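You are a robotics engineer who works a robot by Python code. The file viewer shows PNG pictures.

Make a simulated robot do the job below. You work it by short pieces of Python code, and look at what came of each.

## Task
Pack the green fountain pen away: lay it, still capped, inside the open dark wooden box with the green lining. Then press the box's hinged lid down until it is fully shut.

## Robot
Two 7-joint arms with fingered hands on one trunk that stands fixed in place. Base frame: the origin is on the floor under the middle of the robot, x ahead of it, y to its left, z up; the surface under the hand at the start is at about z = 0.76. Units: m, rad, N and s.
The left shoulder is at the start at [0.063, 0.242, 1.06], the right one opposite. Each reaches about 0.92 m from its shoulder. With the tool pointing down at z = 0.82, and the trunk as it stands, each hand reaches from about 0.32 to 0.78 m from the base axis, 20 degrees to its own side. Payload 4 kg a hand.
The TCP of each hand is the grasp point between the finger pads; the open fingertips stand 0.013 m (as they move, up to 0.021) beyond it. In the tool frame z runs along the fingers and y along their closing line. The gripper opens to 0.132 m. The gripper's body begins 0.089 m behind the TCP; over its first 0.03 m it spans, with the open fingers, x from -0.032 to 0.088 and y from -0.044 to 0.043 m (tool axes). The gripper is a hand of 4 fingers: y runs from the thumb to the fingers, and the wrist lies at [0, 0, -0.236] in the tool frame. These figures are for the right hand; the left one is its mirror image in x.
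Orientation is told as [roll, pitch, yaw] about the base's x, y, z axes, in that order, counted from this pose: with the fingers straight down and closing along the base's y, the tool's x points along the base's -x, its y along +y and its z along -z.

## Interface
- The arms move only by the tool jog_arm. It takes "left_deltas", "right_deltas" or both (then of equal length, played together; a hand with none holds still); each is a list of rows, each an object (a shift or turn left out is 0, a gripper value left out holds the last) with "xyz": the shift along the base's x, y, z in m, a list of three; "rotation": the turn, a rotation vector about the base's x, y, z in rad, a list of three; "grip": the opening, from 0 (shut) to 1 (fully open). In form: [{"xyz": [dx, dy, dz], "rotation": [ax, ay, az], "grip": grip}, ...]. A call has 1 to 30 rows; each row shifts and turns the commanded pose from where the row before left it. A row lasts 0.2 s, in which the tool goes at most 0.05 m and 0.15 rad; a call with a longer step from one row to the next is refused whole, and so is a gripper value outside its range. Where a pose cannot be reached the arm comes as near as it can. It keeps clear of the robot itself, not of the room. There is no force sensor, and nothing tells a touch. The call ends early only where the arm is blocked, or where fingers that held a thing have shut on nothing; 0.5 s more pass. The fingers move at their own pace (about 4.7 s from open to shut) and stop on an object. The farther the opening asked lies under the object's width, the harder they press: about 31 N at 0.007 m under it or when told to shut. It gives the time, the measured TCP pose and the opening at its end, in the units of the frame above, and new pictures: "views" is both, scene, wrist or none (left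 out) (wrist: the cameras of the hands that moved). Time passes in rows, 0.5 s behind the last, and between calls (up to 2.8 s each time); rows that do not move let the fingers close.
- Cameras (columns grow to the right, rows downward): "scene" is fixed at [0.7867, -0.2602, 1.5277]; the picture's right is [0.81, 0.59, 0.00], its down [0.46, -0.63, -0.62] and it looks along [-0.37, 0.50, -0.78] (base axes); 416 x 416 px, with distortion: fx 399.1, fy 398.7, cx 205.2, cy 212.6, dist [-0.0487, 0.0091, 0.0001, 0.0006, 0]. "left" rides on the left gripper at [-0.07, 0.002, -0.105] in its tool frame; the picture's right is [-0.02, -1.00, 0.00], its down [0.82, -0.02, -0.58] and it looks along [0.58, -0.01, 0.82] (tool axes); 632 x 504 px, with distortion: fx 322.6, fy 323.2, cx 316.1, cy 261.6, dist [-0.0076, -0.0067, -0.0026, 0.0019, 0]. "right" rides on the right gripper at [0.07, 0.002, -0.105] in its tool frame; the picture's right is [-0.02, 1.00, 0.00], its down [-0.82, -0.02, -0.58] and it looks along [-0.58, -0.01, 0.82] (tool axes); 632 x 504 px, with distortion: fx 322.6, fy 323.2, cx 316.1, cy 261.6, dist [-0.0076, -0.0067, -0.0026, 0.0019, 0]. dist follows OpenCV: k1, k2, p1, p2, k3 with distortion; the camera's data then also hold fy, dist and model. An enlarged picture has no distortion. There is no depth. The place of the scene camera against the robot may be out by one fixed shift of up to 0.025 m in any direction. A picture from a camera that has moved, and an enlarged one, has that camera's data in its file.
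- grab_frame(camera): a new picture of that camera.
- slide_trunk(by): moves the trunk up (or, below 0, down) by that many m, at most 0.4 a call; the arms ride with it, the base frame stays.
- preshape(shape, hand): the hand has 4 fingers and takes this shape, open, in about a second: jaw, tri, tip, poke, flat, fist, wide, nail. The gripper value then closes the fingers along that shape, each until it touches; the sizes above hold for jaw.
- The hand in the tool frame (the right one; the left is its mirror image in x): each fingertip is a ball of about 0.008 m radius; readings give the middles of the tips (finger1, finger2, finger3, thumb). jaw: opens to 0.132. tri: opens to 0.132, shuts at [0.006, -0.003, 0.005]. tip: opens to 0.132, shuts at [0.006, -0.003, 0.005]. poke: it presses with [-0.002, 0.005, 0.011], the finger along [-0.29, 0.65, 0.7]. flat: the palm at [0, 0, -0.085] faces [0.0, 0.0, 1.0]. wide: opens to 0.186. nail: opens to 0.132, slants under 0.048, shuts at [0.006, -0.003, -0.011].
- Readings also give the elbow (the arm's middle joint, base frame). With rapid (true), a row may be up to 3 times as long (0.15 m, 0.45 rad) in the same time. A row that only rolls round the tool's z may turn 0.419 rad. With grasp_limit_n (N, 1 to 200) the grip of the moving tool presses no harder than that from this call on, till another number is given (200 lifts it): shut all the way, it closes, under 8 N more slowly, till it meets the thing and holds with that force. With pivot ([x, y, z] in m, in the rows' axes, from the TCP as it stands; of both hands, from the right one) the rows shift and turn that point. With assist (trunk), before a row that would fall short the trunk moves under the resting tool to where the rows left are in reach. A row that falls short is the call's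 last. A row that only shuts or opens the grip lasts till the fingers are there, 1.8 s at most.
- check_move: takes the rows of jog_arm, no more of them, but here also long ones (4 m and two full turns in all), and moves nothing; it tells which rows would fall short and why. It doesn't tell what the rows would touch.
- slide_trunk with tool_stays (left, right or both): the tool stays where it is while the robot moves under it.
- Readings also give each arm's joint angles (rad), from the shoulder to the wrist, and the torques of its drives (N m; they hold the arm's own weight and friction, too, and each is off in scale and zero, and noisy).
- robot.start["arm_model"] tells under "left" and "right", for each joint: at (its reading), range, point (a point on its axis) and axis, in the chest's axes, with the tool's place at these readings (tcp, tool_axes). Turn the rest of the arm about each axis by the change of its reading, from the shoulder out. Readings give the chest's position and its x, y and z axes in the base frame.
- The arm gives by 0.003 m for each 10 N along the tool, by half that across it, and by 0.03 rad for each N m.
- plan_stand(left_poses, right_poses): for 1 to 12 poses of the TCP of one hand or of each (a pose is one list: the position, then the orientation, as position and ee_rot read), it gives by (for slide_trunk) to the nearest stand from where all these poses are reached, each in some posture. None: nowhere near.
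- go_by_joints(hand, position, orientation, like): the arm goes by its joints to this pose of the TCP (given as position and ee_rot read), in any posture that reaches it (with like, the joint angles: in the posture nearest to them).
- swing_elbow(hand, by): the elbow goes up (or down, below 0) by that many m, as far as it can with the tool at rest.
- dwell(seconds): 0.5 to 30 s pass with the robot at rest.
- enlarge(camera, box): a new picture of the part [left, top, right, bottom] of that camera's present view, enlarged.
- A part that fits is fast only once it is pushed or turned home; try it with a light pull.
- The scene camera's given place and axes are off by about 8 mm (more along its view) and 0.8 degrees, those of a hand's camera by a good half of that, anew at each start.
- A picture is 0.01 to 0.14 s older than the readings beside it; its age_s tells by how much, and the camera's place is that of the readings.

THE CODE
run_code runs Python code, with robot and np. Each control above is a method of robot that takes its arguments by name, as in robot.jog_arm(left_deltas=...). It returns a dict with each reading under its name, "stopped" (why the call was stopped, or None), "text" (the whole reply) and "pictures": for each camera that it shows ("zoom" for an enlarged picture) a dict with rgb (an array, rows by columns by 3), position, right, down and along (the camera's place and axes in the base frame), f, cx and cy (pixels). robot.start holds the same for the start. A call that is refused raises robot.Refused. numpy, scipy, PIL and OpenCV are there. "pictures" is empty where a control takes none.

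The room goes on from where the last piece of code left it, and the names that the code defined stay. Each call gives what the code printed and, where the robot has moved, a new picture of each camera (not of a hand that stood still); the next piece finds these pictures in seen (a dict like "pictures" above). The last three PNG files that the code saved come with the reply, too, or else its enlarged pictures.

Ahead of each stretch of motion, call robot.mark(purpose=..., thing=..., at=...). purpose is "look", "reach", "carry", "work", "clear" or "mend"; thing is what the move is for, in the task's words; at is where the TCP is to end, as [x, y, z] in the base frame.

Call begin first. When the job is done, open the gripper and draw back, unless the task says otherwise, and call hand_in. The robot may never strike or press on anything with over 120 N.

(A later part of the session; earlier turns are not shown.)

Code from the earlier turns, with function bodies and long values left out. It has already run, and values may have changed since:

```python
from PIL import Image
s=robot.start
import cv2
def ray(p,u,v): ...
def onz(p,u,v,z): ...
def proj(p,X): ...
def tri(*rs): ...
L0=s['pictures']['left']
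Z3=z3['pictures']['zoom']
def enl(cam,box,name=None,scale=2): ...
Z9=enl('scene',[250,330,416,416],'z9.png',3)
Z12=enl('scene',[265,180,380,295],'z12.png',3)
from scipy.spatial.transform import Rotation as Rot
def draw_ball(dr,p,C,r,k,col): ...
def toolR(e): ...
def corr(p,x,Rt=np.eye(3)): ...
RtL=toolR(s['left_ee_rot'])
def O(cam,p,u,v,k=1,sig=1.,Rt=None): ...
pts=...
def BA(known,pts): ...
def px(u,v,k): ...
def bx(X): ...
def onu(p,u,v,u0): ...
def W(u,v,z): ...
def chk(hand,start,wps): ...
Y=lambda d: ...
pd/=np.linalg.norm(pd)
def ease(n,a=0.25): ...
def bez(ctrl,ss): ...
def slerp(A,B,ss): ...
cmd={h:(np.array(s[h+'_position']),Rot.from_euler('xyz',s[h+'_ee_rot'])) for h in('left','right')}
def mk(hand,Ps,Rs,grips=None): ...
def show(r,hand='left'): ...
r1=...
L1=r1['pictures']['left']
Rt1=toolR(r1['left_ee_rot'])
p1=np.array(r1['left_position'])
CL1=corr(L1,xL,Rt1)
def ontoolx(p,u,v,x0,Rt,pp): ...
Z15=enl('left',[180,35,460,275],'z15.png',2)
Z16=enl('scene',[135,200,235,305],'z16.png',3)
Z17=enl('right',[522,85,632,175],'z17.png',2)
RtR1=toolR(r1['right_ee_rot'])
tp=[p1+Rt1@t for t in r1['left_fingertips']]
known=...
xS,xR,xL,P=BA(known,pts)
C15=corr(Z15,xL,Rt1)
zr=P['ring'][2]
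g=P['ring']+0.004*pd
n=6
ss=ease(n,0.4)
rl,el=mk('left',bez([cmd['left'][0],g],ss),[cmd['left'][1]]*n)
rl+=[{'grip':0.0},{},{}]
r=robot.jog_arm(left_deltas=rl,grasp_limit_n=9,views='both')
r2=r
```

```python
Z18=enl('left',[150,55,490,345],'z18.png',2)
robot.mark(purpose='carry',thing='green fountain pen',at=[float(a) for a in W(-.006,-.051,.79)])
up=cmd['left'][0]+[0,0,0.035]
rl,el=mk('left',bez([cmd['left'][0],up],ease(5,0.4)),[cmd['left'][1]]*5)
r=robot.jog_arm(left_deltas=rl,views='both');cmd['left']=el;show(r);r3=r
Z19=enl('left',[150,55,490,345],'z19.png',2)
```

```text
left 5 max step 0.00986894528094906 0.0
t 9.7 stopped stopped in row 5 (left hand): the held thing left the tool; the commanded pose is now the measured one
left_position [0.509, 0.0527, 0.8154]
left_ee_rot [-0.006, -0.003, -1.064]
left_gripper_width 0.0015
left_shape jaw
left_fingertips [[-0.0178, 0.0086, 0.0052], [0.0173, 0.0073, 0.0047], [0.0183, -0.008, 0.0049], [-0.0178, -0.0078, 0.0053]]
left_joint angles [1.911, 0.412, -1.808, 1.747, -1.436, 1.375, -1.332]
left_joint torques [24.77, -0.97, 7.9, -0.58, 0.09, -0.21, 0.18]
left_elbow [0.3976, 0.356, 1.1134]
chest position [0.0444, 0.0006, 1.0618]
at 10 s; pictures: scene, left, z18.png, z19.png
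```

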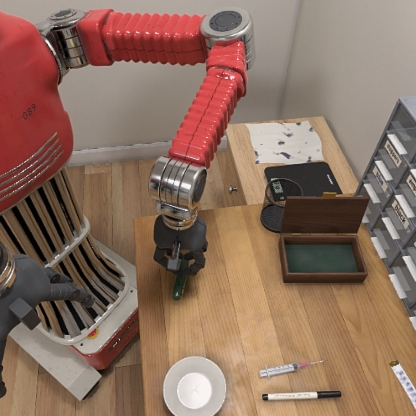

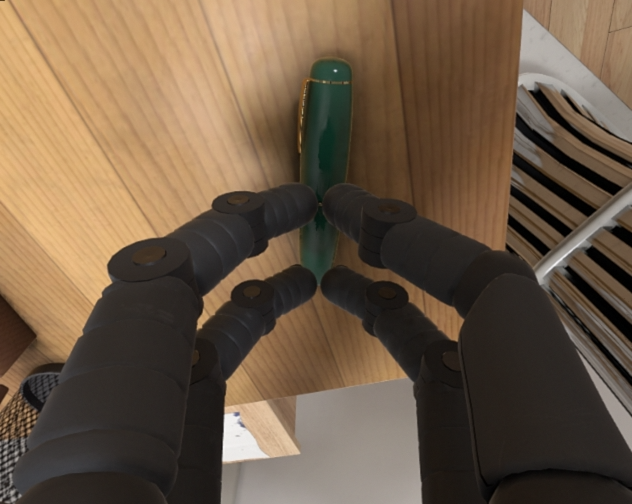

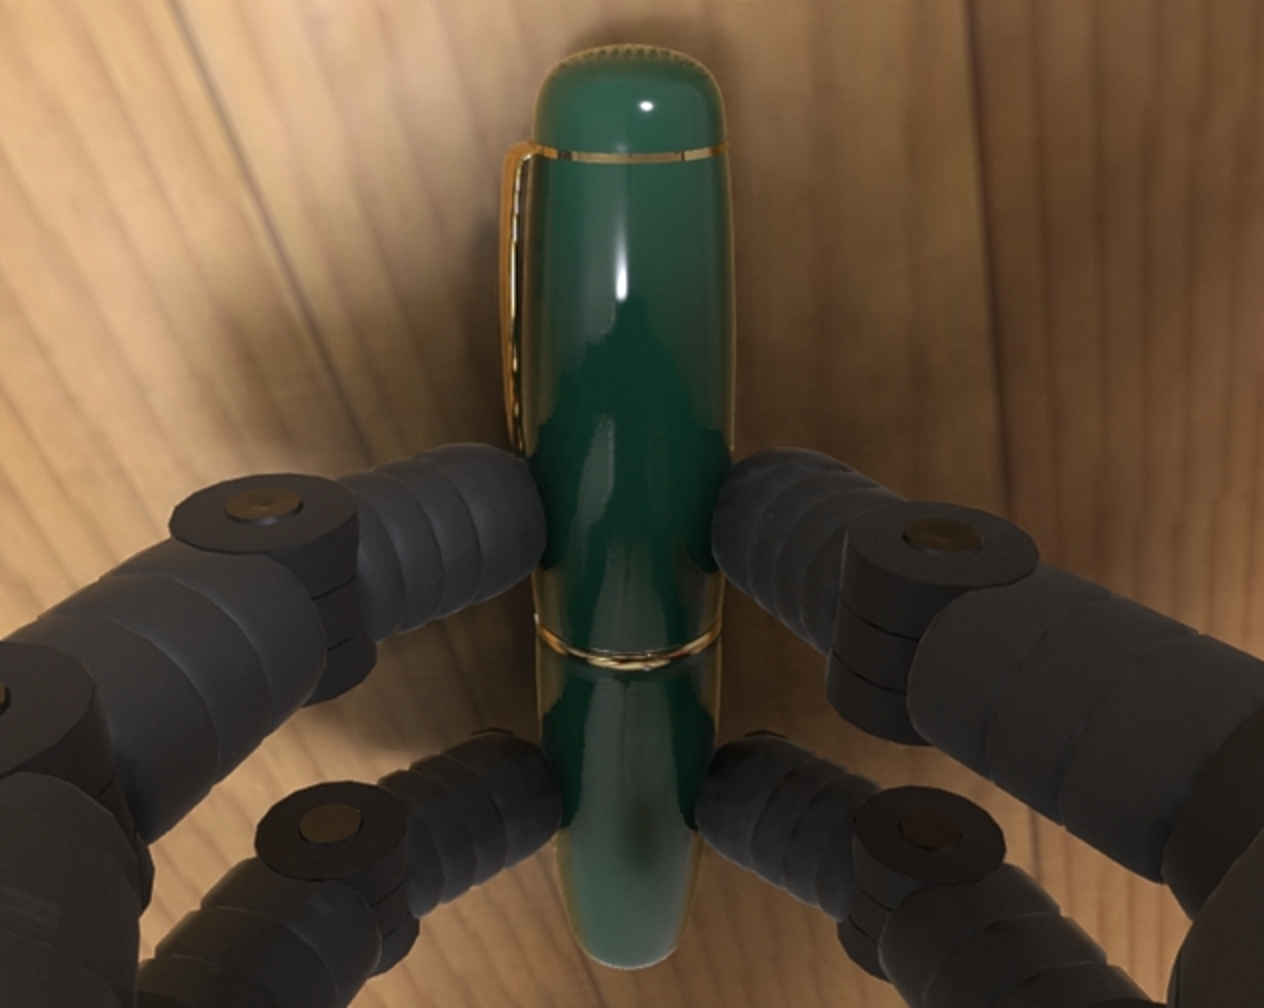

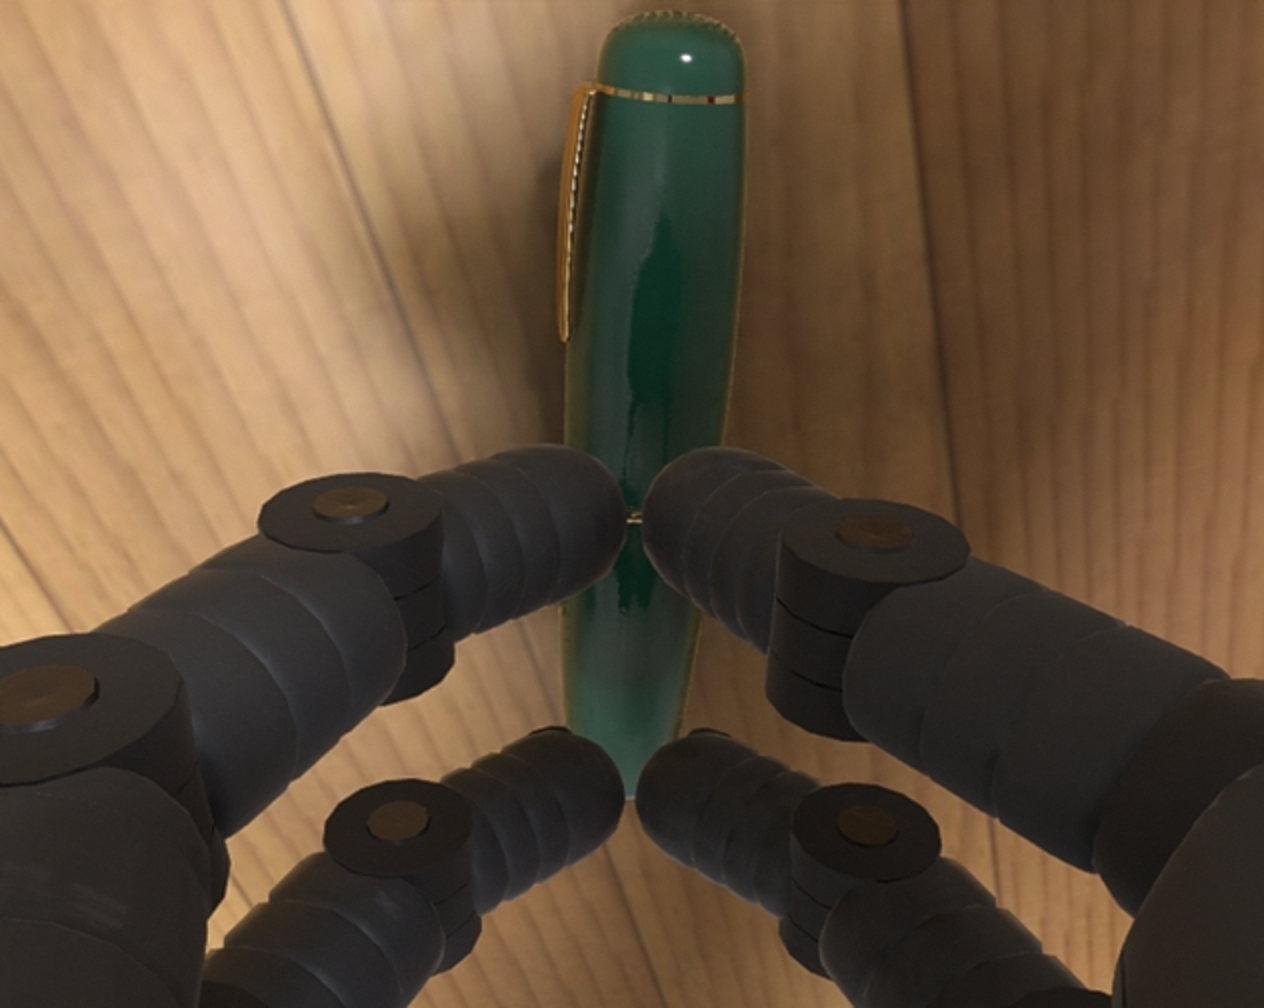

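```python
Rt2=toolR(r2['left_ee_rot']);p2=np.array(r2['left_position']);Rt3=toolR(r3['left_ee_rot']);p3=np.array(r3['left_position'])
C18=corr(Z18,xL,Rt2);C19=corr(Z19,xL,Rt3)
for z in(.768,.770,.772,.774):
    out=[]
    for C,a,b in((C15,(553,430),(732,430)),(C18,(524,420),(736,420)),(C15,(560,580),(720,577)),(C18,(535,622),(723,622)),(C15,(645,62),(633,934)),(C18,(630,44),(628,968)),(C15,(569,146),(725,148)),(C18,(533,145),(728,147))):
        out.append(np.linalg.norm(onz(C,*px(*a,2),z)-onz(C,*px(*b,2),z)))
    print(z,np.array(out))
print(tri(ray(C15,*px(640,579,2)),ray(C18,*px(629,622,2))))
print(tri(ray(C15,*px(633,934,2)),ray(C18,*px(628,968,2))))
print('now',onz(C19,*px(671,92,2),.772),onz(C19,*px(643,455,2),.772),onz(C19,*px(627,710,2),.772))
print('before',onz(C15,*px(647,147,2),.772),onz(C15,*px(640,579,2),.772))
# table height by the table's edges seen from the left camera at 3 heights
Lp=[corr(rr_['pictures']['left'],xL,toolR(rr_['left_ee_rot'])) for rr_ in(r1,r2,r3)]
def ortho(p,z,x0,x1,y0,y1,res=0.0005):
    xs=np.arange(x0,x1,res);ys=np.arange(y0,y1,res);Xg,Yg=np.meshgrid(xs,ys)
    Q=np.stack([Xg,Yg,np.full_like(Xg,z)],-1).reshape(-1,3)-p['position']
    c=np.stack([Q@p['right'],Q@p['down'],Q@p['along']],1)
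    K=np.array([[p['f'],0,p['cx']],[0,p.get('fy',p['f']),p['cy']],[0,0,1]]);D=np.array(p['dist'],float) if p.get('dist') is not None else np.zeros(5)
    uv=cv2.projectPoints(c,np.zeros(3),np.zeros(3),K,D)[0].reshape(len(ys),len(xs),2).astype(np.float32)
    return cv2.remap(p['rgb'],uv[...,0],uv[...,1],cv2.INTER_LINEAR)
for z in(.756,.759,.762,.765):
    o=[]
    for p in Lp:
        im=p['rgb'].astype(float);e=[]
        for v in(20,40):
            sat=(im[v,:,0]-im[v,:,2])/(im[v,:,0]+1);u0=450+np.argmax(sat[450:]<0.25);u=u0-1+(sat[u0-1]-0.25)/(sat[u0-1]-sat[u0])
            X=onz(p,u,v,z);e.append(X)
        o.append(np.array([[ (Rt1.T@(X-p1))[k] for k in(0,1)] for X in e]).ravel())
    print(z,o)
```

```text
0.768 [0.022  0.0218 0.0209 0.0217 0.1129 0.1154 0.0171 0.0175]
0.77 [0.0217 0.0214 0.0207 0.0213 0.1116 0.1133 0.0169 0.0172]
0.772 [0.0215 0.021  0.0204 0.0209 0.1103 0.1112 0.0167 0.0168]
0.774 [0.0212 0.0206 0.0202 0.0205 0.109  0.1091 0.0165 0.0165]
(array([0.5094, 0.0502, 0.7655]), [np.float64(0.00023396349191601975), np.float64(0.00023396349191584186)])
(array([0.4831, 0.0968, 0.7708]), [np.float64(0.0005682138142580972), np.float64(0.0005682138142580882)])
now [0.5317 0.0039 0.772 ] [0.5128 0.042  0.772 ] [0.4939 0.0789 0.772 ]
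before [0.5344 0.0069 0.772 ] [0.511  0.0483 0.772 ]
0.756 [array([-0.074 , -0.0804, -0.0664, -0.0827]), array([-0.0756, -0.059 , -0.0704, -0.0595]), array([-0.0764, -0.0799, -0.0698, -0.0819])]
0.759 [array([-0.0739, -0.079 , -0.0664, -0.0813]), array([-0.0755, -0.0575, -0.0704, -0.058 ]), array([-0.0763, -0.0783, -0.0698, -0.0803])]
0.762 [array([-0.0738, -0.0777, -0.0664, -0.0799]), array([-0.0754, -0.0561, -0.0705, -0.0566]), array([-0.0762, -0.0768, -0.0699, -0.0787])]
0.765 [array([-0.0738, -0.0763, -0.0665, -0.0785]), array([-0.0753, -0.0546, -0.0705, -0.0551]), array([-0.0761, -0.0752, -0.0699, -0.0771])]
at 10 s; pictures: none, as the robot has not moved
```

```python
def prof(p,z,y0,y1,x0=-0.07,x1=-0.04):
    ys=np.arange(y0,y1,0.0001);xs=np.arange(x0,x1,0.001);Xg,Yg=np.meshgrid(xs,ys)
    ex=Rt1[:,0].copy();ex[2]=0;ey=Rt1[:,1].copy();ey[2]=0
    Q=np.array([p1[0],p1[1],z])+Xg[...,None]*ex+Yg[...,None]*ey
    Q=Q.reshape(-1,3)-p['position'];c=np.stack([Q@p['right'],Q@p['down'],Q@p['along']],1)
    K=np.array([[p['f'],0,p['cx']],[0,p['fy'],p['cy']],[0,0,1]])
    uv=cv2.projectPoints(c,np.zeros(3),np.zeros(3),K,np.array(p['dist'],float))[0].reshape(len(ys),len(xs),2).astype(np.float32)
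    gimg=cv2.remap(np.log(p['rgb'].astype(np.float32).mean(2)+5),uv[...,0],uv[...,1],cv2.INTER_LINEAR)
    return cv2.GaussianBlur(gimg,(1,0),0,sigmaY=4)-cv2.GaussianBlur(gimg,(1,0),0,sigmaY=25)
def shift(a,b):
    m=40;sc=[np.sum(a[m:-m]*np.roll(b,k,0)[m:-m]) for k in range(-m+1,m)];k=int(np.argmax(sc))
    return round((k-m+1)*0.1,2),round(float(sc[k]/np.sqrt(np.sum(a[m:-m]**2)*np.sum(b[m:-m]**2))),2)
for z in(.756,.758,.760,.762,.764):
    print(z,[[shift(prof(Lp[i],z,*rg),prof(Lp[1],z,*rg)) for rg in((-.075,-.045),(-.05,-.02),(.03,.06),(.055,.085))] for i in(0,2)])
# tip depth from the near tips' inner edges
for C,Rt,pp,rr_,uv in((C15,Rt1,p1,r1,((387,705),(883,715))),(C18,Rt2,p2,r2,((547,515),(712,520))),(C19,Rt3,p3,r3,((626,515),(643,515)))):
    t=np.array(rr_['left_fingertips']);o=[]
    for u,v in uv:
        a,d=ray(C,*px(u,v,2));a=Rt.T@(a-pp);d=Rt.T@d;o.append(a+d*(0.005-a[2])/d[2])
    print(o,o[0][1]-o[1][1],t[0,1]-t[3,1],rr_['left_gripper_width'])
CL0=corr(L0,xL,RtL);o=[]
for u,v in((137.5,200),(502.5,205)):
    a,d=ray(CL0,u,v);a=RtL.T@(a-np.array(s['left_position']));d=RtL.T@d
    for t in (s['left_fingertips'][0],s['left_fingertips'][3]): print(np.linalg.norm(np.cross(np.array(t)-a,d)))
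```

```text
0.756 [[(1.2, 0.94), (1.1, 0.99), (1.0, 0.99), (1.0, 0.94)], [(0.8, 0.97), (0.7, 0.99), (0.3, 0.99), (0.2, 0.97)]]
0.758 [[(0.9, 0.93), (1.0, 0.99), (1.3, 1.0), (1.4, 0.94)], [(0.6, 0.96), (0.6, 0.99), (0.5, 1.0), (0.5, 0.97)]]
0.76 [[(0.6, 0.93), (0.8, 0.98), (1.6, 1.0), (1.9, 0.93)], [(0.4, 0.96), (0.5, 0.99), (0.7, 1.0), (0.7, 0.96)]]
0.762 [[(0.3, 0.93), (0.7, 0.98), (1.8, 1.0), (2.3, 0.92)], [(0.2, 0.97), (0.4, 0.99), (0.9, 1.0), (1.0, 0.96)]]
0.764 [[(0.0, 0.92), (0.5, 0.98), (2.1, 0.99), (2.8, 0.9)], [(0.0, 0.96), (0.3, 0.98), (1.0, 0.99), (1.3, 0.95)]]
[array([-0.0192,  0.0214,  0.005 ]), array([-0.0188, -0.0202,  0.005 ])] 0.04160341545329592 0.0582 0.0415
[array([-0.0211,  0.0084,  0.005 ]), array([-0.0207, -0.0083,  0.005 ])] 0.016685635428984325 0.032 0.0163
[array([-0.0205,  0.0011,  0.005 ]), array([-0.0205, -0.0006,  0.005 ])] 0.0017043969613239375 0.016399999999999998 0.0015
0.007982259101700903
0.12335805910032281
0.11984106751589686
0.008522199691242566
at 10 s; pictures: none, as the robot has not moved
```

```python
zp=0.768
a,b=onz(C19,*px(671,92,2),zp),onz(C19,*px(627,710,2),zp)
pd=(b-a)/np.linalg.norm(b-a);yp=np.degrees(np.arctan2(pd[1],pd[0]))-180
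g=a+pd*(0.0485+0.004);g[2]=0.7725
print(a,b,yp,g)
cmd['left']=(p3.copy(),Rot.from_euler('xyz',r3['left_ee_rot']))
robot.mark(purpose='mend',thing='green fountain pen',at=[float(x) for x in g])
n=10;ss=ease(n,0.5)**1.5
rl,el=mk('left',bez([p3,[g[0],g[1],0.805],[g[0],g[1],0.79],g],ss),slerp(cmd['left'][1],Y(yp),np.minimum(1,ss*1.6)),[0.28]*n)
r=robot.jog_arm(left_deltas=rl,views='both');cmd['left']=el;show(r);r4=r
Z20=enl('left',[150,55,490,345],'z20.png',2)
```

```text
[0.5313 0.0042 0.768 ] [0.4925 0.0813 0.768 ] -63.24886731019498 [0.5077 0.0511 0.7725]
left 10 max step 0.007648398138465438 0.01139075184132489
t 12.9 stopped None
left_position [0.5087, 0.0524, 0.7749]
left_ee_rot [0.001, -0.001, -1.105]
left_gripper_width 0.0349
left_shape jaw
left_fingertips [[-0.0179, 0.0262, 0.0049], [0.0183, 0.0256, 0.0054], [0.0185, -0.0256, 0.0056], [-0.0185, -0.0264, 0.0063]]
left_joint angles [1.847, 0.396, -1.845, 1.74, -1.508, 1.326, -1.353]
left_joint torques [23.14, -0.75, 6.55, -0.18, 0.21, -0.07, 0.13]
left_elbow [0.401, 0.3517, 1.091]
chest position [0.0432, -0.0004, 1.063]
at 13 s; pictures: scene, left, z20.png
```

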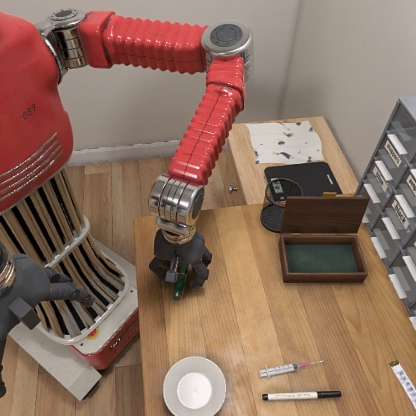

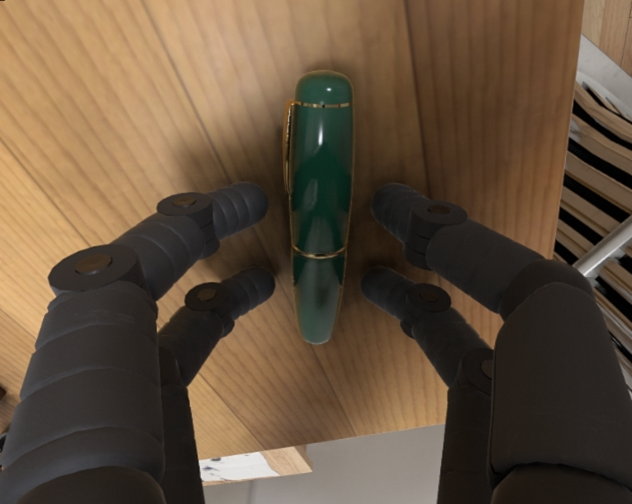

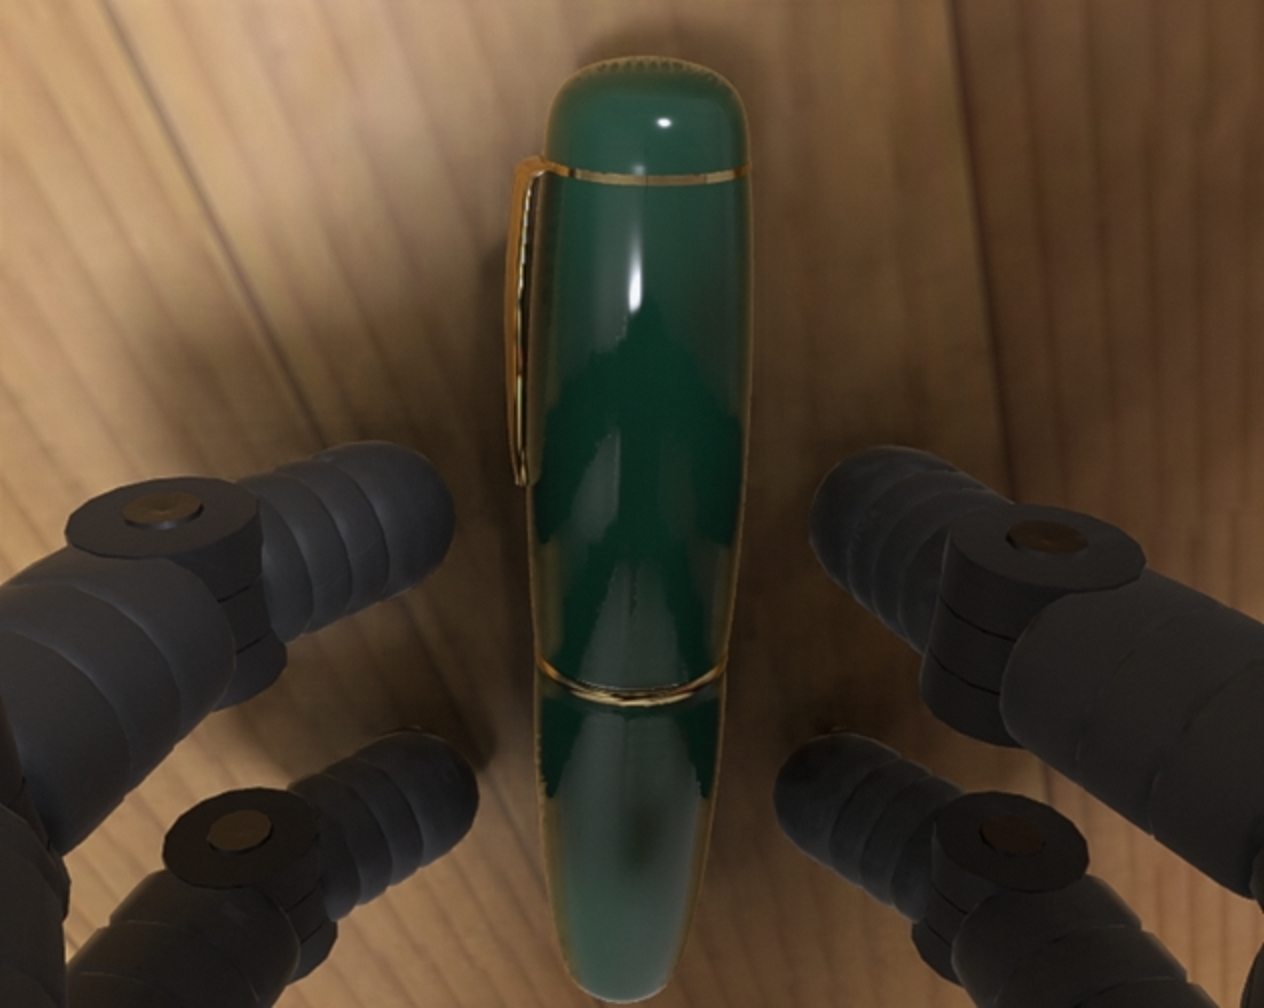

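```python
Rt4=toolR(r4['left_ee_rot']);p4=np.array(r4['left_position'])
L4=corr(r4['pictures']['left'],xL,Rt4)
for dz in(-.003,-.002,-.001,0,.001):
    q=dict(L4);q['position']=L4['position']+[0,0,dz]
    print(dz,[shift(prof(q,.758,*rg),prof(Lp[1],.758,*rg)) for rg in((-.075,-.045),(-.05,-.02),(.03,.06),(.055,.085))])
for rr_ in(r1,r2,r3,r4):
    Rt=toolR(rr_['left_ee_rot']);print(Rt.T@(rr_['pictures']['left']['position']-np.array(rr_['left_position'])),rr_['right_position'],rr_['chest position'])
Z21=enl('right',[522,85,632,175],'z21.png',2)
```

```text
-0.003 [(3.2, 0.86), (2.5, 0.97), (0.0, 0.95), (-1.0, 0.92)]
-0.002 [(2.8, 0.88), (2.2, 0.98), (0.5, 0.97), (-0.3, 0.93)]
-0.001 [(2.3, 0.9), (2.0, 0.98), (0.9, 0.98), (0.4, 0.93)]
0 [(1.8, 0.91), (1.7, 0.98), (1.3, 0.99), (1.1, 0.92)]
0.001 [(1.4, 0.9), (1.5, 0.98), (1.7, 0.99), (1.8, 0.91)]
[-0.069   0.0027 -0.105 ] [0.4992, -0.2295, 1.0043] [0.0445, 0.0007, 1.0609]
[-0.0707  0.0016 -0.1046] [0.4993, -0.2295, 1.0042] [0.0443, 0.0007, 1.0618]
[-0.0697  0.0019 -0.1039] [0.4994, -0.2295, 1.0042] [0.0444, 0.0006, 1.0618]
[-0.0699  0.0016 -0.1033] [0.4991, -0.2295, 1.0043] [0.0432, -0.0004, 1.063]
at 13 s; pictures: z21.png
```

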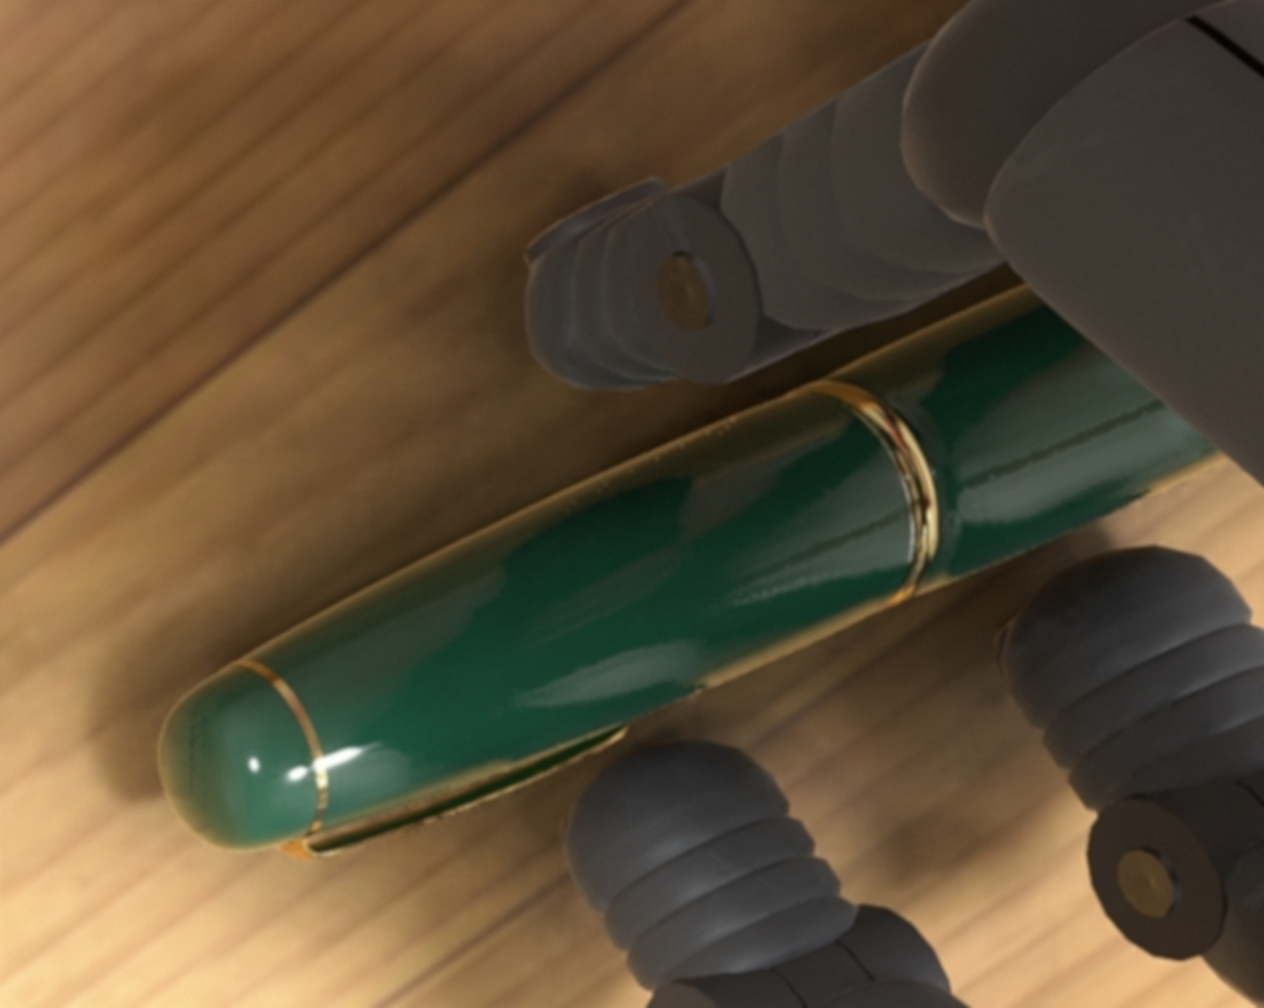

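```python
r=robot.jog_arm(left_deltas=[{'grip':0.0},{},{}],grasp_limit_n=8,views='wrist');show(r);r5=r
Z22=enl('left',[150,55,490,345],'z22.png',2)
```

```text
t 14.7 stopped None
left_position [0.5087, 0.0523, 0.7745]
left_ee_rot [0.001, -0.003, -1.105]
left_gripper_width 0.0159
left_shape jaw
left_fingertips [[-0.0178, 0.0185, 0.0048], [0.018, 0.0162, 0.0052], [0.018, -0.0157, 0.0056], [-0.0183, -0.0152, 0.0058]]
left_joint angles [1.847, 0.396, -1.845, 1.74, -1.508, 1.325, -1.353]
left_joint torques [23.6, -1.11, 6.78, -0.53, 0.14, -0.09, 0.09]
left_elbow [0.3978, 0.3516, 1.0904]
chest position [0.0433, -0.0004, 1.0629]
at 15 s; pictures: scene, left, z22.png
```

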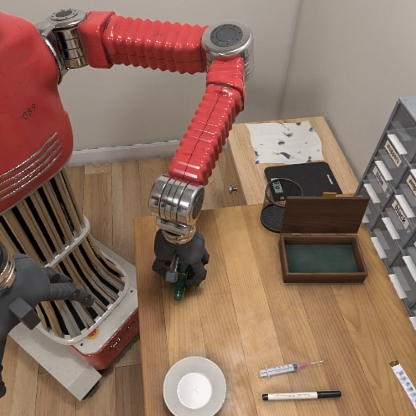

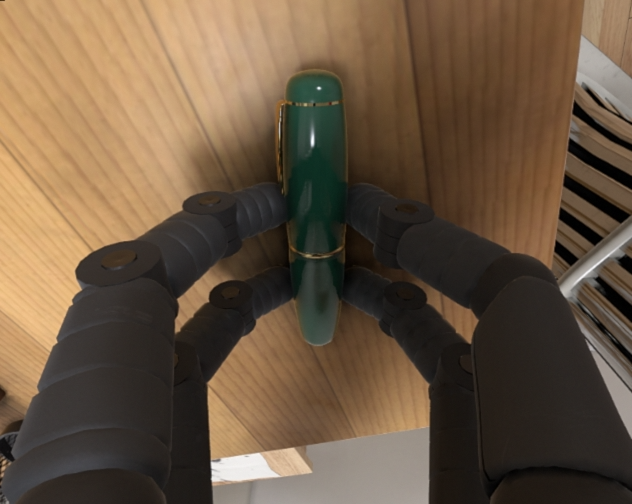

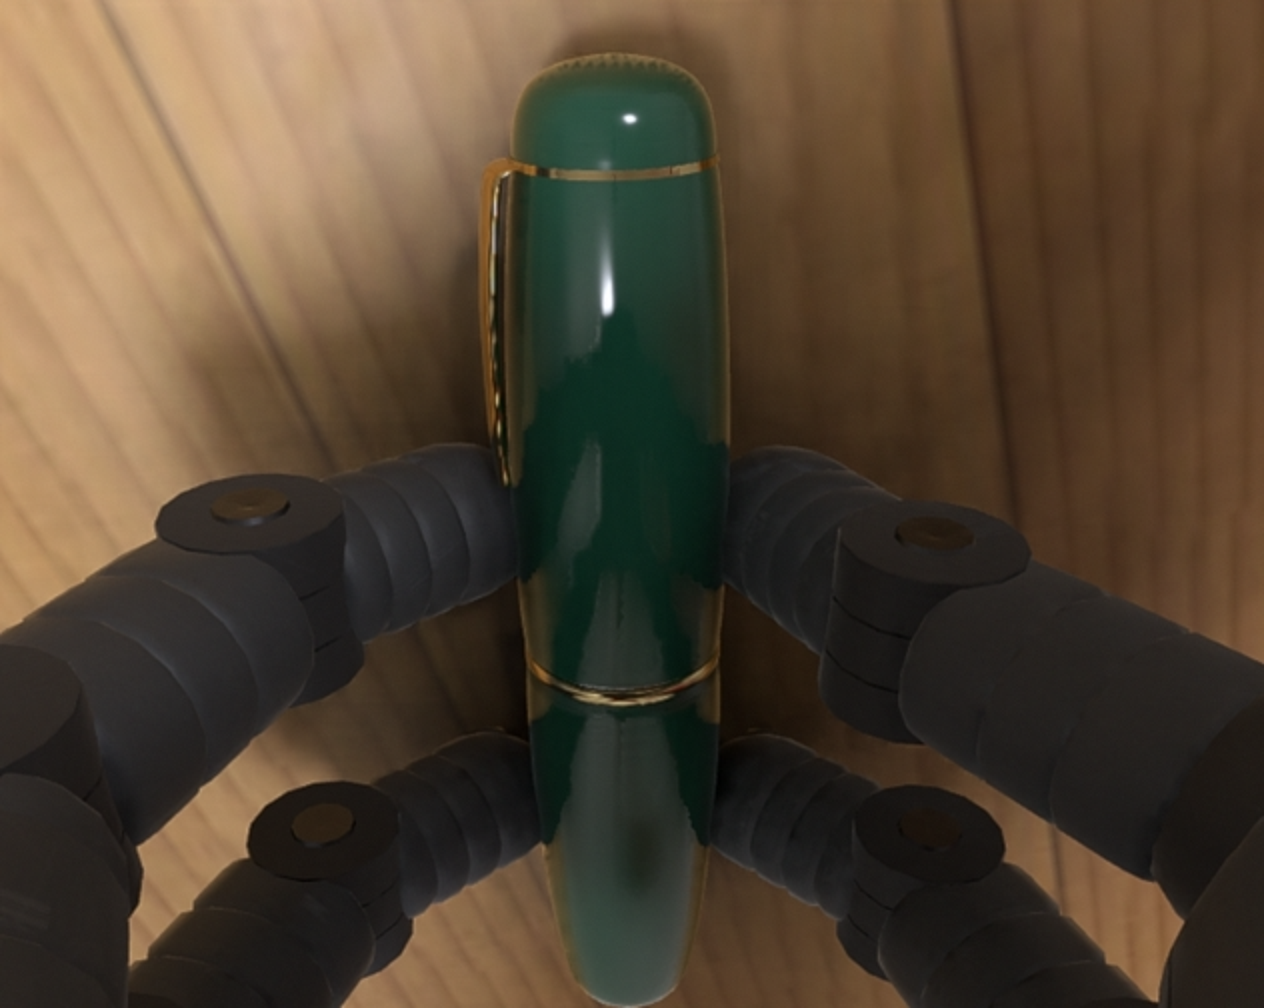

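```python
robot.mark(purpose='carry',thing='green fountain pen',at=[float(a) for a in W(-.006,-.051,.785)])
up=cmd['left'][0]+[0,0,0.035]
rl,el=mk('left',bez([cmd['left'][0],up],ease(6,0.3)),[cmd['left'][1]]*6)
r=robot.jog_arm(left_deltas=rl,views='both');cmd['left']=el;show(r);r6=r
Z23=enl('left',[150,55,490,345],'z23.png',2)
```

```text
left 6 max step 0.0074597760273467095 0.0
t 16.2 stopped None
left_position [0.5064, 0.0512, 0.8067]
left_ee_rot [0.001, -0.001, -1.105]
left_gripper_width 0.0159
left_shape jaw
left_fingertips [[-0.0178, 0.0185, 0.0048], [0.018, 0.0162, 0.0052], [0.018, -0.0157, 0.0056], [-0.0183, -0.0152, 0.0058]]
left_joint angles [1.892, 0.405, -1.806, 1.751, -1.459, 1.375, -1.358]
left_joint torques [25.94, -1.0, 8.03, -1.35, 0.19, -0.05, 0.07]
left_elbow [0.3955, 0.3522, 1.1066]
chest position [0.0435, -0.0004, 1.0629]
at 16 s; pictures: scene, left, z23.png
```

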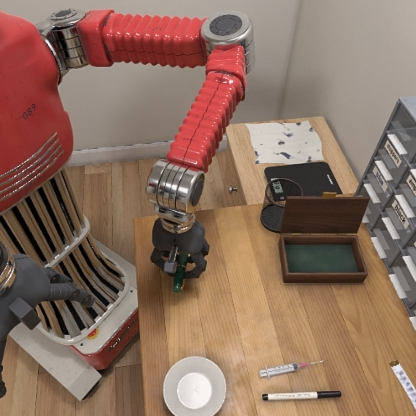

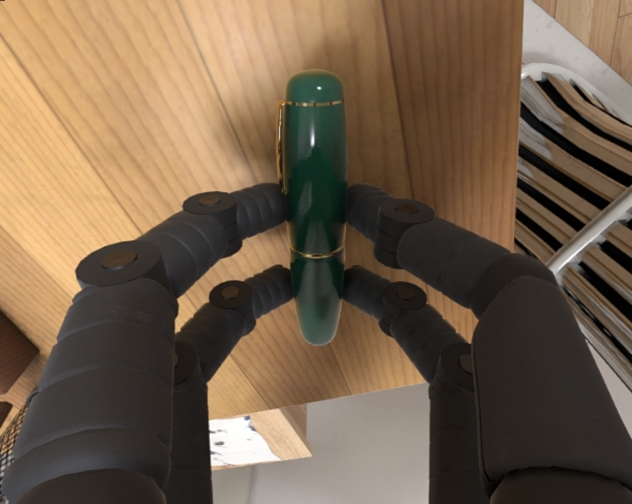

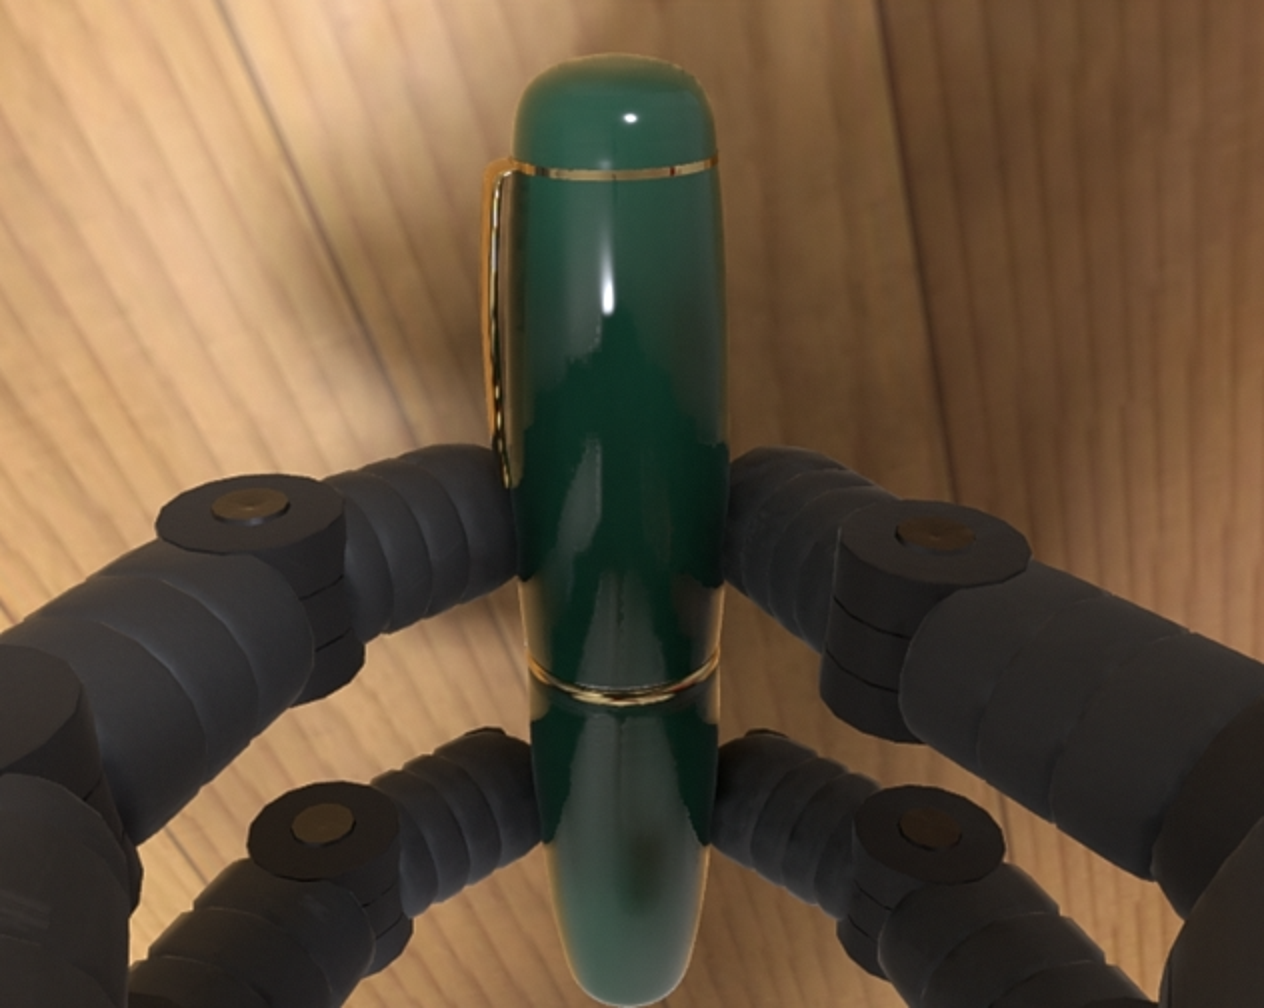

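```python
over=W(-.004,-.056,.835);p0=cmd['left'][0]
n=20;ss=ease(n)
Ps=bez([p0,p0+[0.02,0.01,.05],W(-.10,-.075,.86),over],ss)
sr=np.r_[ease(17,0.25),np.ones(3)]
rl,el=mk('left',Ps,slerp(cmd['left'][1],Y(36.4),sr))
print(np.array([np.r_[bx(p),t] for p,t in zip(Ps,sr)]))
c=robot.check_move(left_deltas=rl)['text'];print(c)
if c.startswith('every row'):
    r=robot.jog_arm(left_deltas=rl,views='both');cmd['left']=el;show(r);r7=r
    Image.fromarray(r['pictures']['left']['rgb']).resize((1264,1008),Image.BICUBIC).save('l7.png')
    Z24=enl('scene',[265,170,385,290],'z24.png',3)
```

```text
left 20 max step 0.01881592331712487 0.12502105334477162
[[-0.2959 -0.0847  0.8101  0.0132]
 [-0.2908 -0.0851  0.8169  0.051 ]
 [-0.2805 -0.0852  0.8252  0.1081]
 [-0.2656 -0.0848  0.8328  0.1769]
 [-0.2481 -0.084   0.8387  0.2487]
 [-0.2298 -0.0829  0.843   0.3206]
 [-0.2113 -0.0816  0.8461  0.3925]
 [-0.1926 -0.0801  0.8483  0.4644]
 [-0.1739 -0.0784  0.8496  0.5362]
 [-0.1552 -0.0767  0.8504  0.6081]
 [-0.1365 -0.0747  0.8505  0.68  ]
 [-0.1178 -0.0727  0.8501  0.7519]
 [-0.0991 -0.0705  0.8492  0.8238]
 [-0.0805 -0.0681  0.8477  0.8925]
 [-0.062  -0.0656  0.8457  0.9494]
 [-0.0439 -0.0629  0.8431  0.987 ]
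 [-0.0276 -0.0603  0.8403  1.    ]
 [-0.0149 -0.0581  0.8376  1.    ]
 [-0.0068 -0.0565  0.8357  1.    ]
 [-0.004  -0.056   0.835   1.    ]]
every row is in reach
left fingertips at the last pose, as now bent (base frame): [[0.73, 0.273, 0.83], [0.703, 0.25, 0.83], [0.722, 0.224, 0.83], [0.75, 0.246, 0.83]]
t 20.5 stopped None
left_position [0.7259, 0.247, 0.8349]
left_ee_rot [0.003, -0.003, 0.632]
left_gripper_width 0.0159
left_shape jaw
left_fingertips [[-0.0178, 0.0185, 0.0048], [0.018, 0.0162, 0.0052], [0.018, -0.0157, 0.0056], [-0.0183, -0.0152, 0.0058]]
left_joint angles [1.85, 0.312, -1.876, 0.667, -1.295, 1.491, -0.613]
left_joint torques [32.66, -1.45, 4.83, -2.42, 0.0, -0.28, 0.16]
left_elbow [0.4084, 0.3254, 1.0888]
chest position [0.0441, 0.0007, 1.0616]
at 21 s; pictures: scene, left, l7.png, z24.png
```

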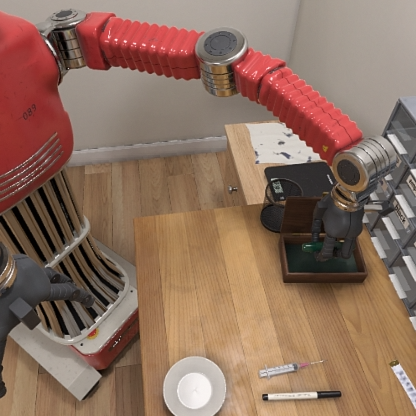

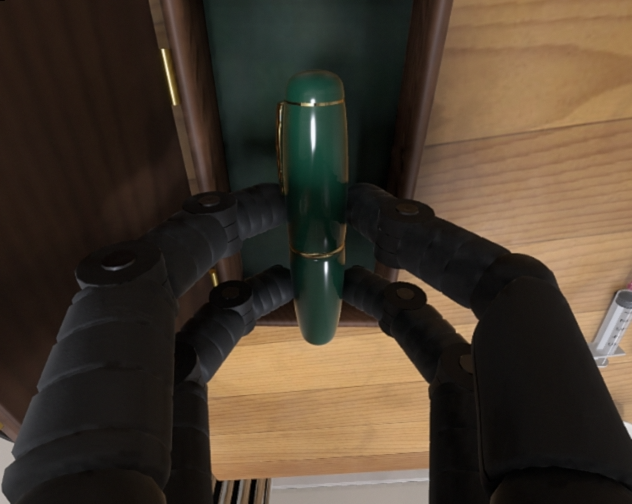

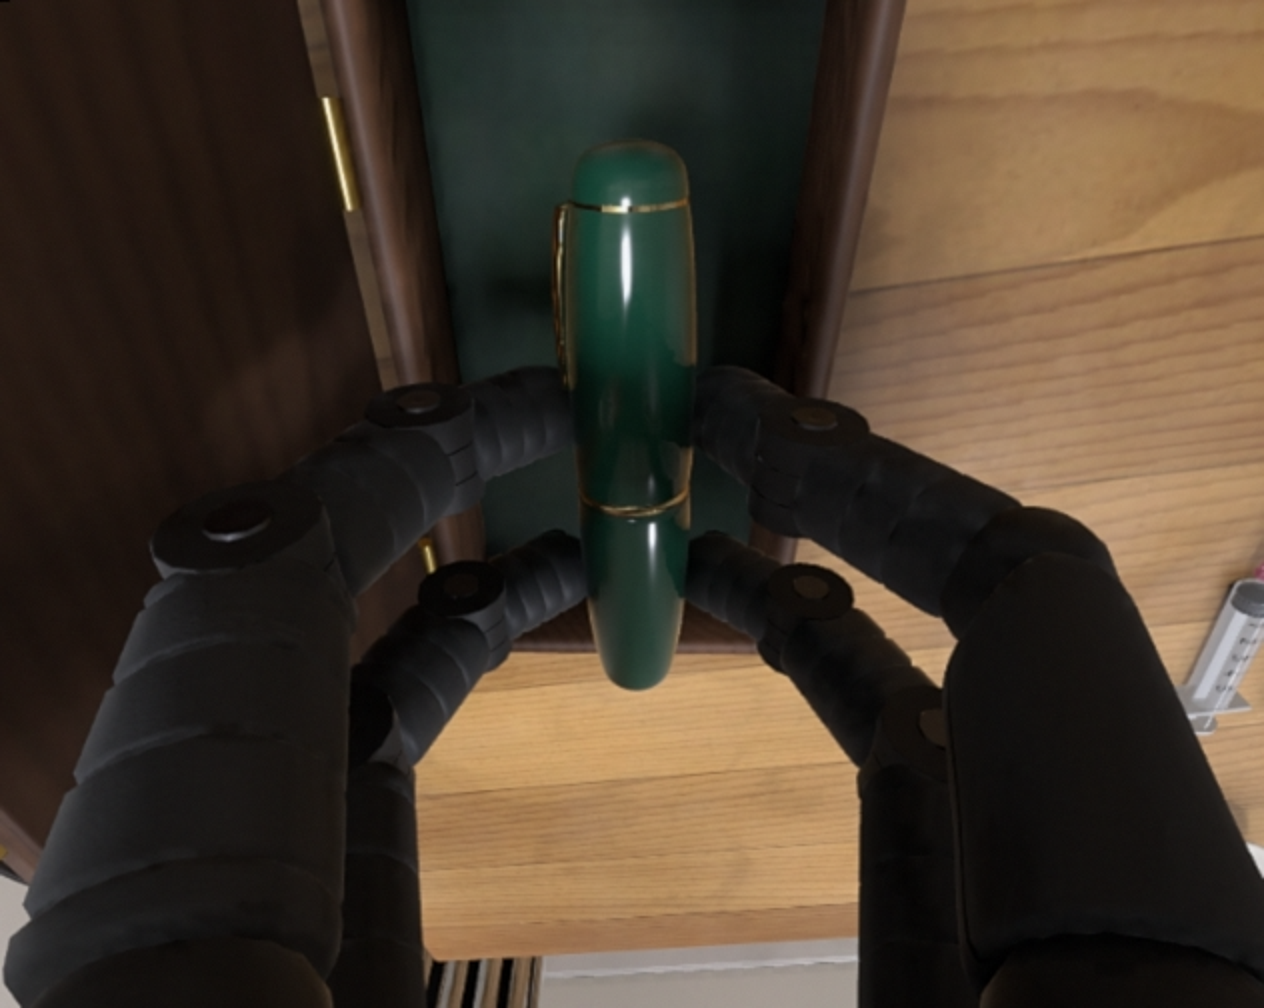

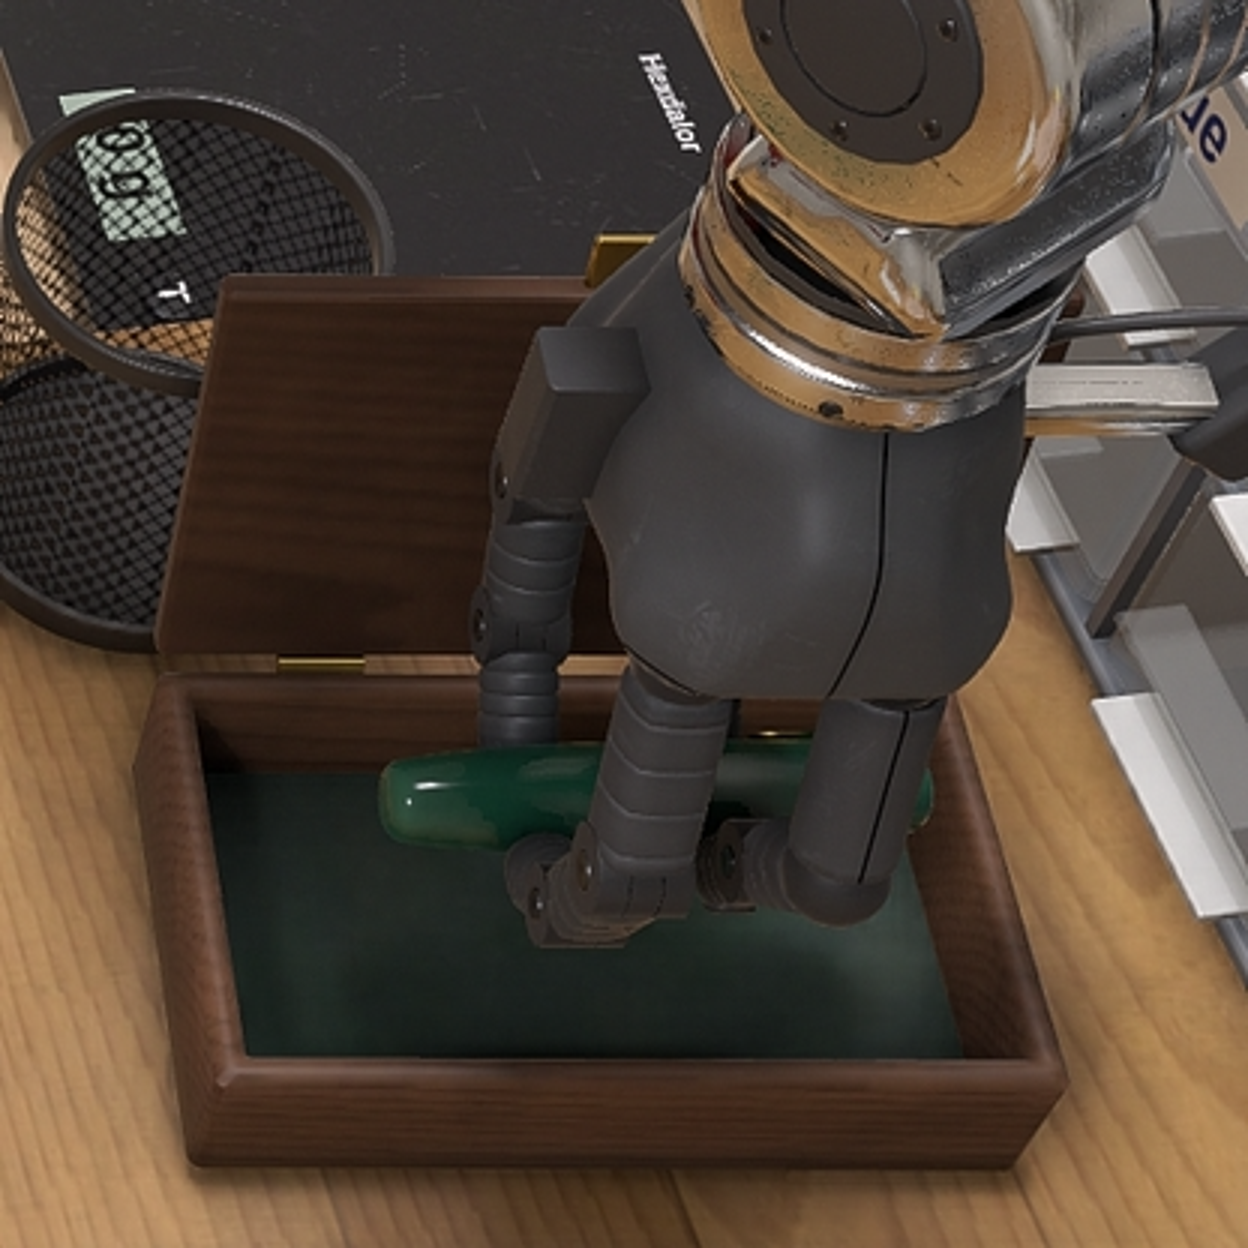

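```python
Rt7=toolR(r7['left_ee_rot']);p7=np.array(r7['left_position']);L7=r7['pictures']['left']
def gam(z,name,k=2,g_=0.55):
    im=Image.fromarray((255*(z['rgb']/255.)**g_).astype(np.uint8));im.resize((im.width*k,im.height*k),Image.BICUBIC).save(name)
Z25=enl('left',[90,0,520,343]);gam(Z25,'z25.png')
CL7=corr(L7,xL,Rt7);C12=corr(Z12,xS)
print('tcp',bx(p7))
for nm,a,b in(('h2o',(871,587),(332,97)),('h2i',(779,587),(351,210)),('h1i',(381,584),(425,540))):
    X,e=tri(ray(C12,*px(*a,3)),ray(CL7,*px(*b,2)));print(nm,bx(X),e)
X,e=tri(ray(corr(Z9,xS),*px(182,798,3)),ray(CL7,*px(1221,684,2)));print('five',X,e)
for z in(.762,.765,.768,.771):
    print('floor back edge',z,bx(onz(CL7,*px(408,5,2),z)),bx(onz(CL7,*px(460,375,2),z)),bx(onz(C12,*px(800,702,3),z)),'front',bx(onz(CL7,*px(826,5,2),z)),bx(onz(CL7,*px(750,535,2),z)))
for z in(.790,.793,.796):
    print('outer',z,bx(onz(CL7,*px(320,5,2),z)),bx(onz(CL7,*px(397,380,2),z)),bx(onz(CL7,*px(905,5,2),z)),bx(onz(CL7,*px(829,395,2),z)))
for nm,(u,v,x0) in dict(f1d=(418,403,-.028),f1d_out=(365,415,-.027),f1m=(237,520,-.029),f1m_out=(150,545,-.028),f2d=(463,587,.008),f2d_out=(418,595,.009),thd=(813,418,-.028),thd_out=(869,430,-.027),f3d=(809,587,.008),f3d_out=(853,595,.009),thm_out=(1112,555,-.018)).items(): print(nm,ontoolx(CL7,*px(u,v,2),x0,Rt7,p7))
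```

```text
tcp [-0.0053 -0.0562  0.8349]
h2o [ 0.0585 -0.0028  0.8008] [np.float64(8.612185126790068e-05), np.float64(8.612185126772208e-05)]
h2i [ 0.0406 -0.0013  0.7987] [np.float64(6.954599809718822e-05), np.float64(6.954599809734743e-05)]
h1i [-0.0395 -0.0001  0.796 ] [np.float64(0.000697317167817421), np.float64(0.0006973171678172536)]
five [ 0.7634 -0.0016  0.7707] [np.float64(0.000255724629546003), np.float64(0.0002557246295458957)]
floor back edge 0.762 [ 0.0732 -0.0074  0.762 ] [-0.0073 -0.0071  0.762 ] [ 0.0544 -0.0051  0.762 ] front [ 0.0741 -0.0937  0.762 ] [-0.0612 -0.0942  0.762 ]
floor back edge 0.765 [ 0.073  -0.0082  0.765 ] [-0.0061 -0.0079  0.765 ] [ 0.0531 -0.0071  0.765 ] front [ 0.0739 -0.093   0.765 ] [-0.059  -0.0935  0.765 ]
floor back edge 0.768 [ 0.0728 -0.009   0.768 ] [-0.0048 -0.0088  0.768 ] [ 0.0519 -0.0091  0.768 ] front [ 0.0737 -0.0923  0.768 ] [-0.0568 -0.0928  0.768 ]
floor back edge 0.771 [ 0.0727 -0.0099  0.771 ] [-0.0035 -0.0096  0.771 ] [ 0.0506 -0.011   0.771 ] front [ 0.0736 -0.0916  0.771 ] [-0.0546 -0.0921  0.771 ]
outer 0.79 [0.0716 0.0002 0.79  ] [0.003 0.    0.79 ] [ 0.0727 -0.1008  0.79  ] [ 0.0006 -0.1013  0.79  ]
outer 0.793 [ 0.0714 -0.0009  0.793 ] [ 0.0043 -0.0011  0.793 ] [ 0.0725 -0.0998  0.793 ] [ 0.0019 -0.1003  0.793 ]
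outer 0.796 [ 0.0712 -0.0021  0.796 ] [ 0.0056 -0.0023  0.796 ] [ 0.0723 -0.0988  0.796 ] [ 0.0033 -0.0993  0.796 ]
f1d [-0.028   0.0331 -0.0092]
f1d_out [-0.027   0.0405 -0.0114]
f1m [-0.029   0.044  -0.0406]
f1m_out [-0.028   0.0518 -0.0439]
f2d [ 0.008   0.0315 -0.0089]
f2d_out [ 0.009   0.0395 -0.0101]
thd [-0.028  -0.0243 -0.0124]
thd_out [-0.027  -0.0322 -0.0139]
f3d [ 0.008  -0.0312 -0.0078]
f3d_out [ 0.009  -0.0392 -0.0088]
thm_out [-0.018  -0.0612 -0.0309]
at 21 s; pictures: z25.png
```

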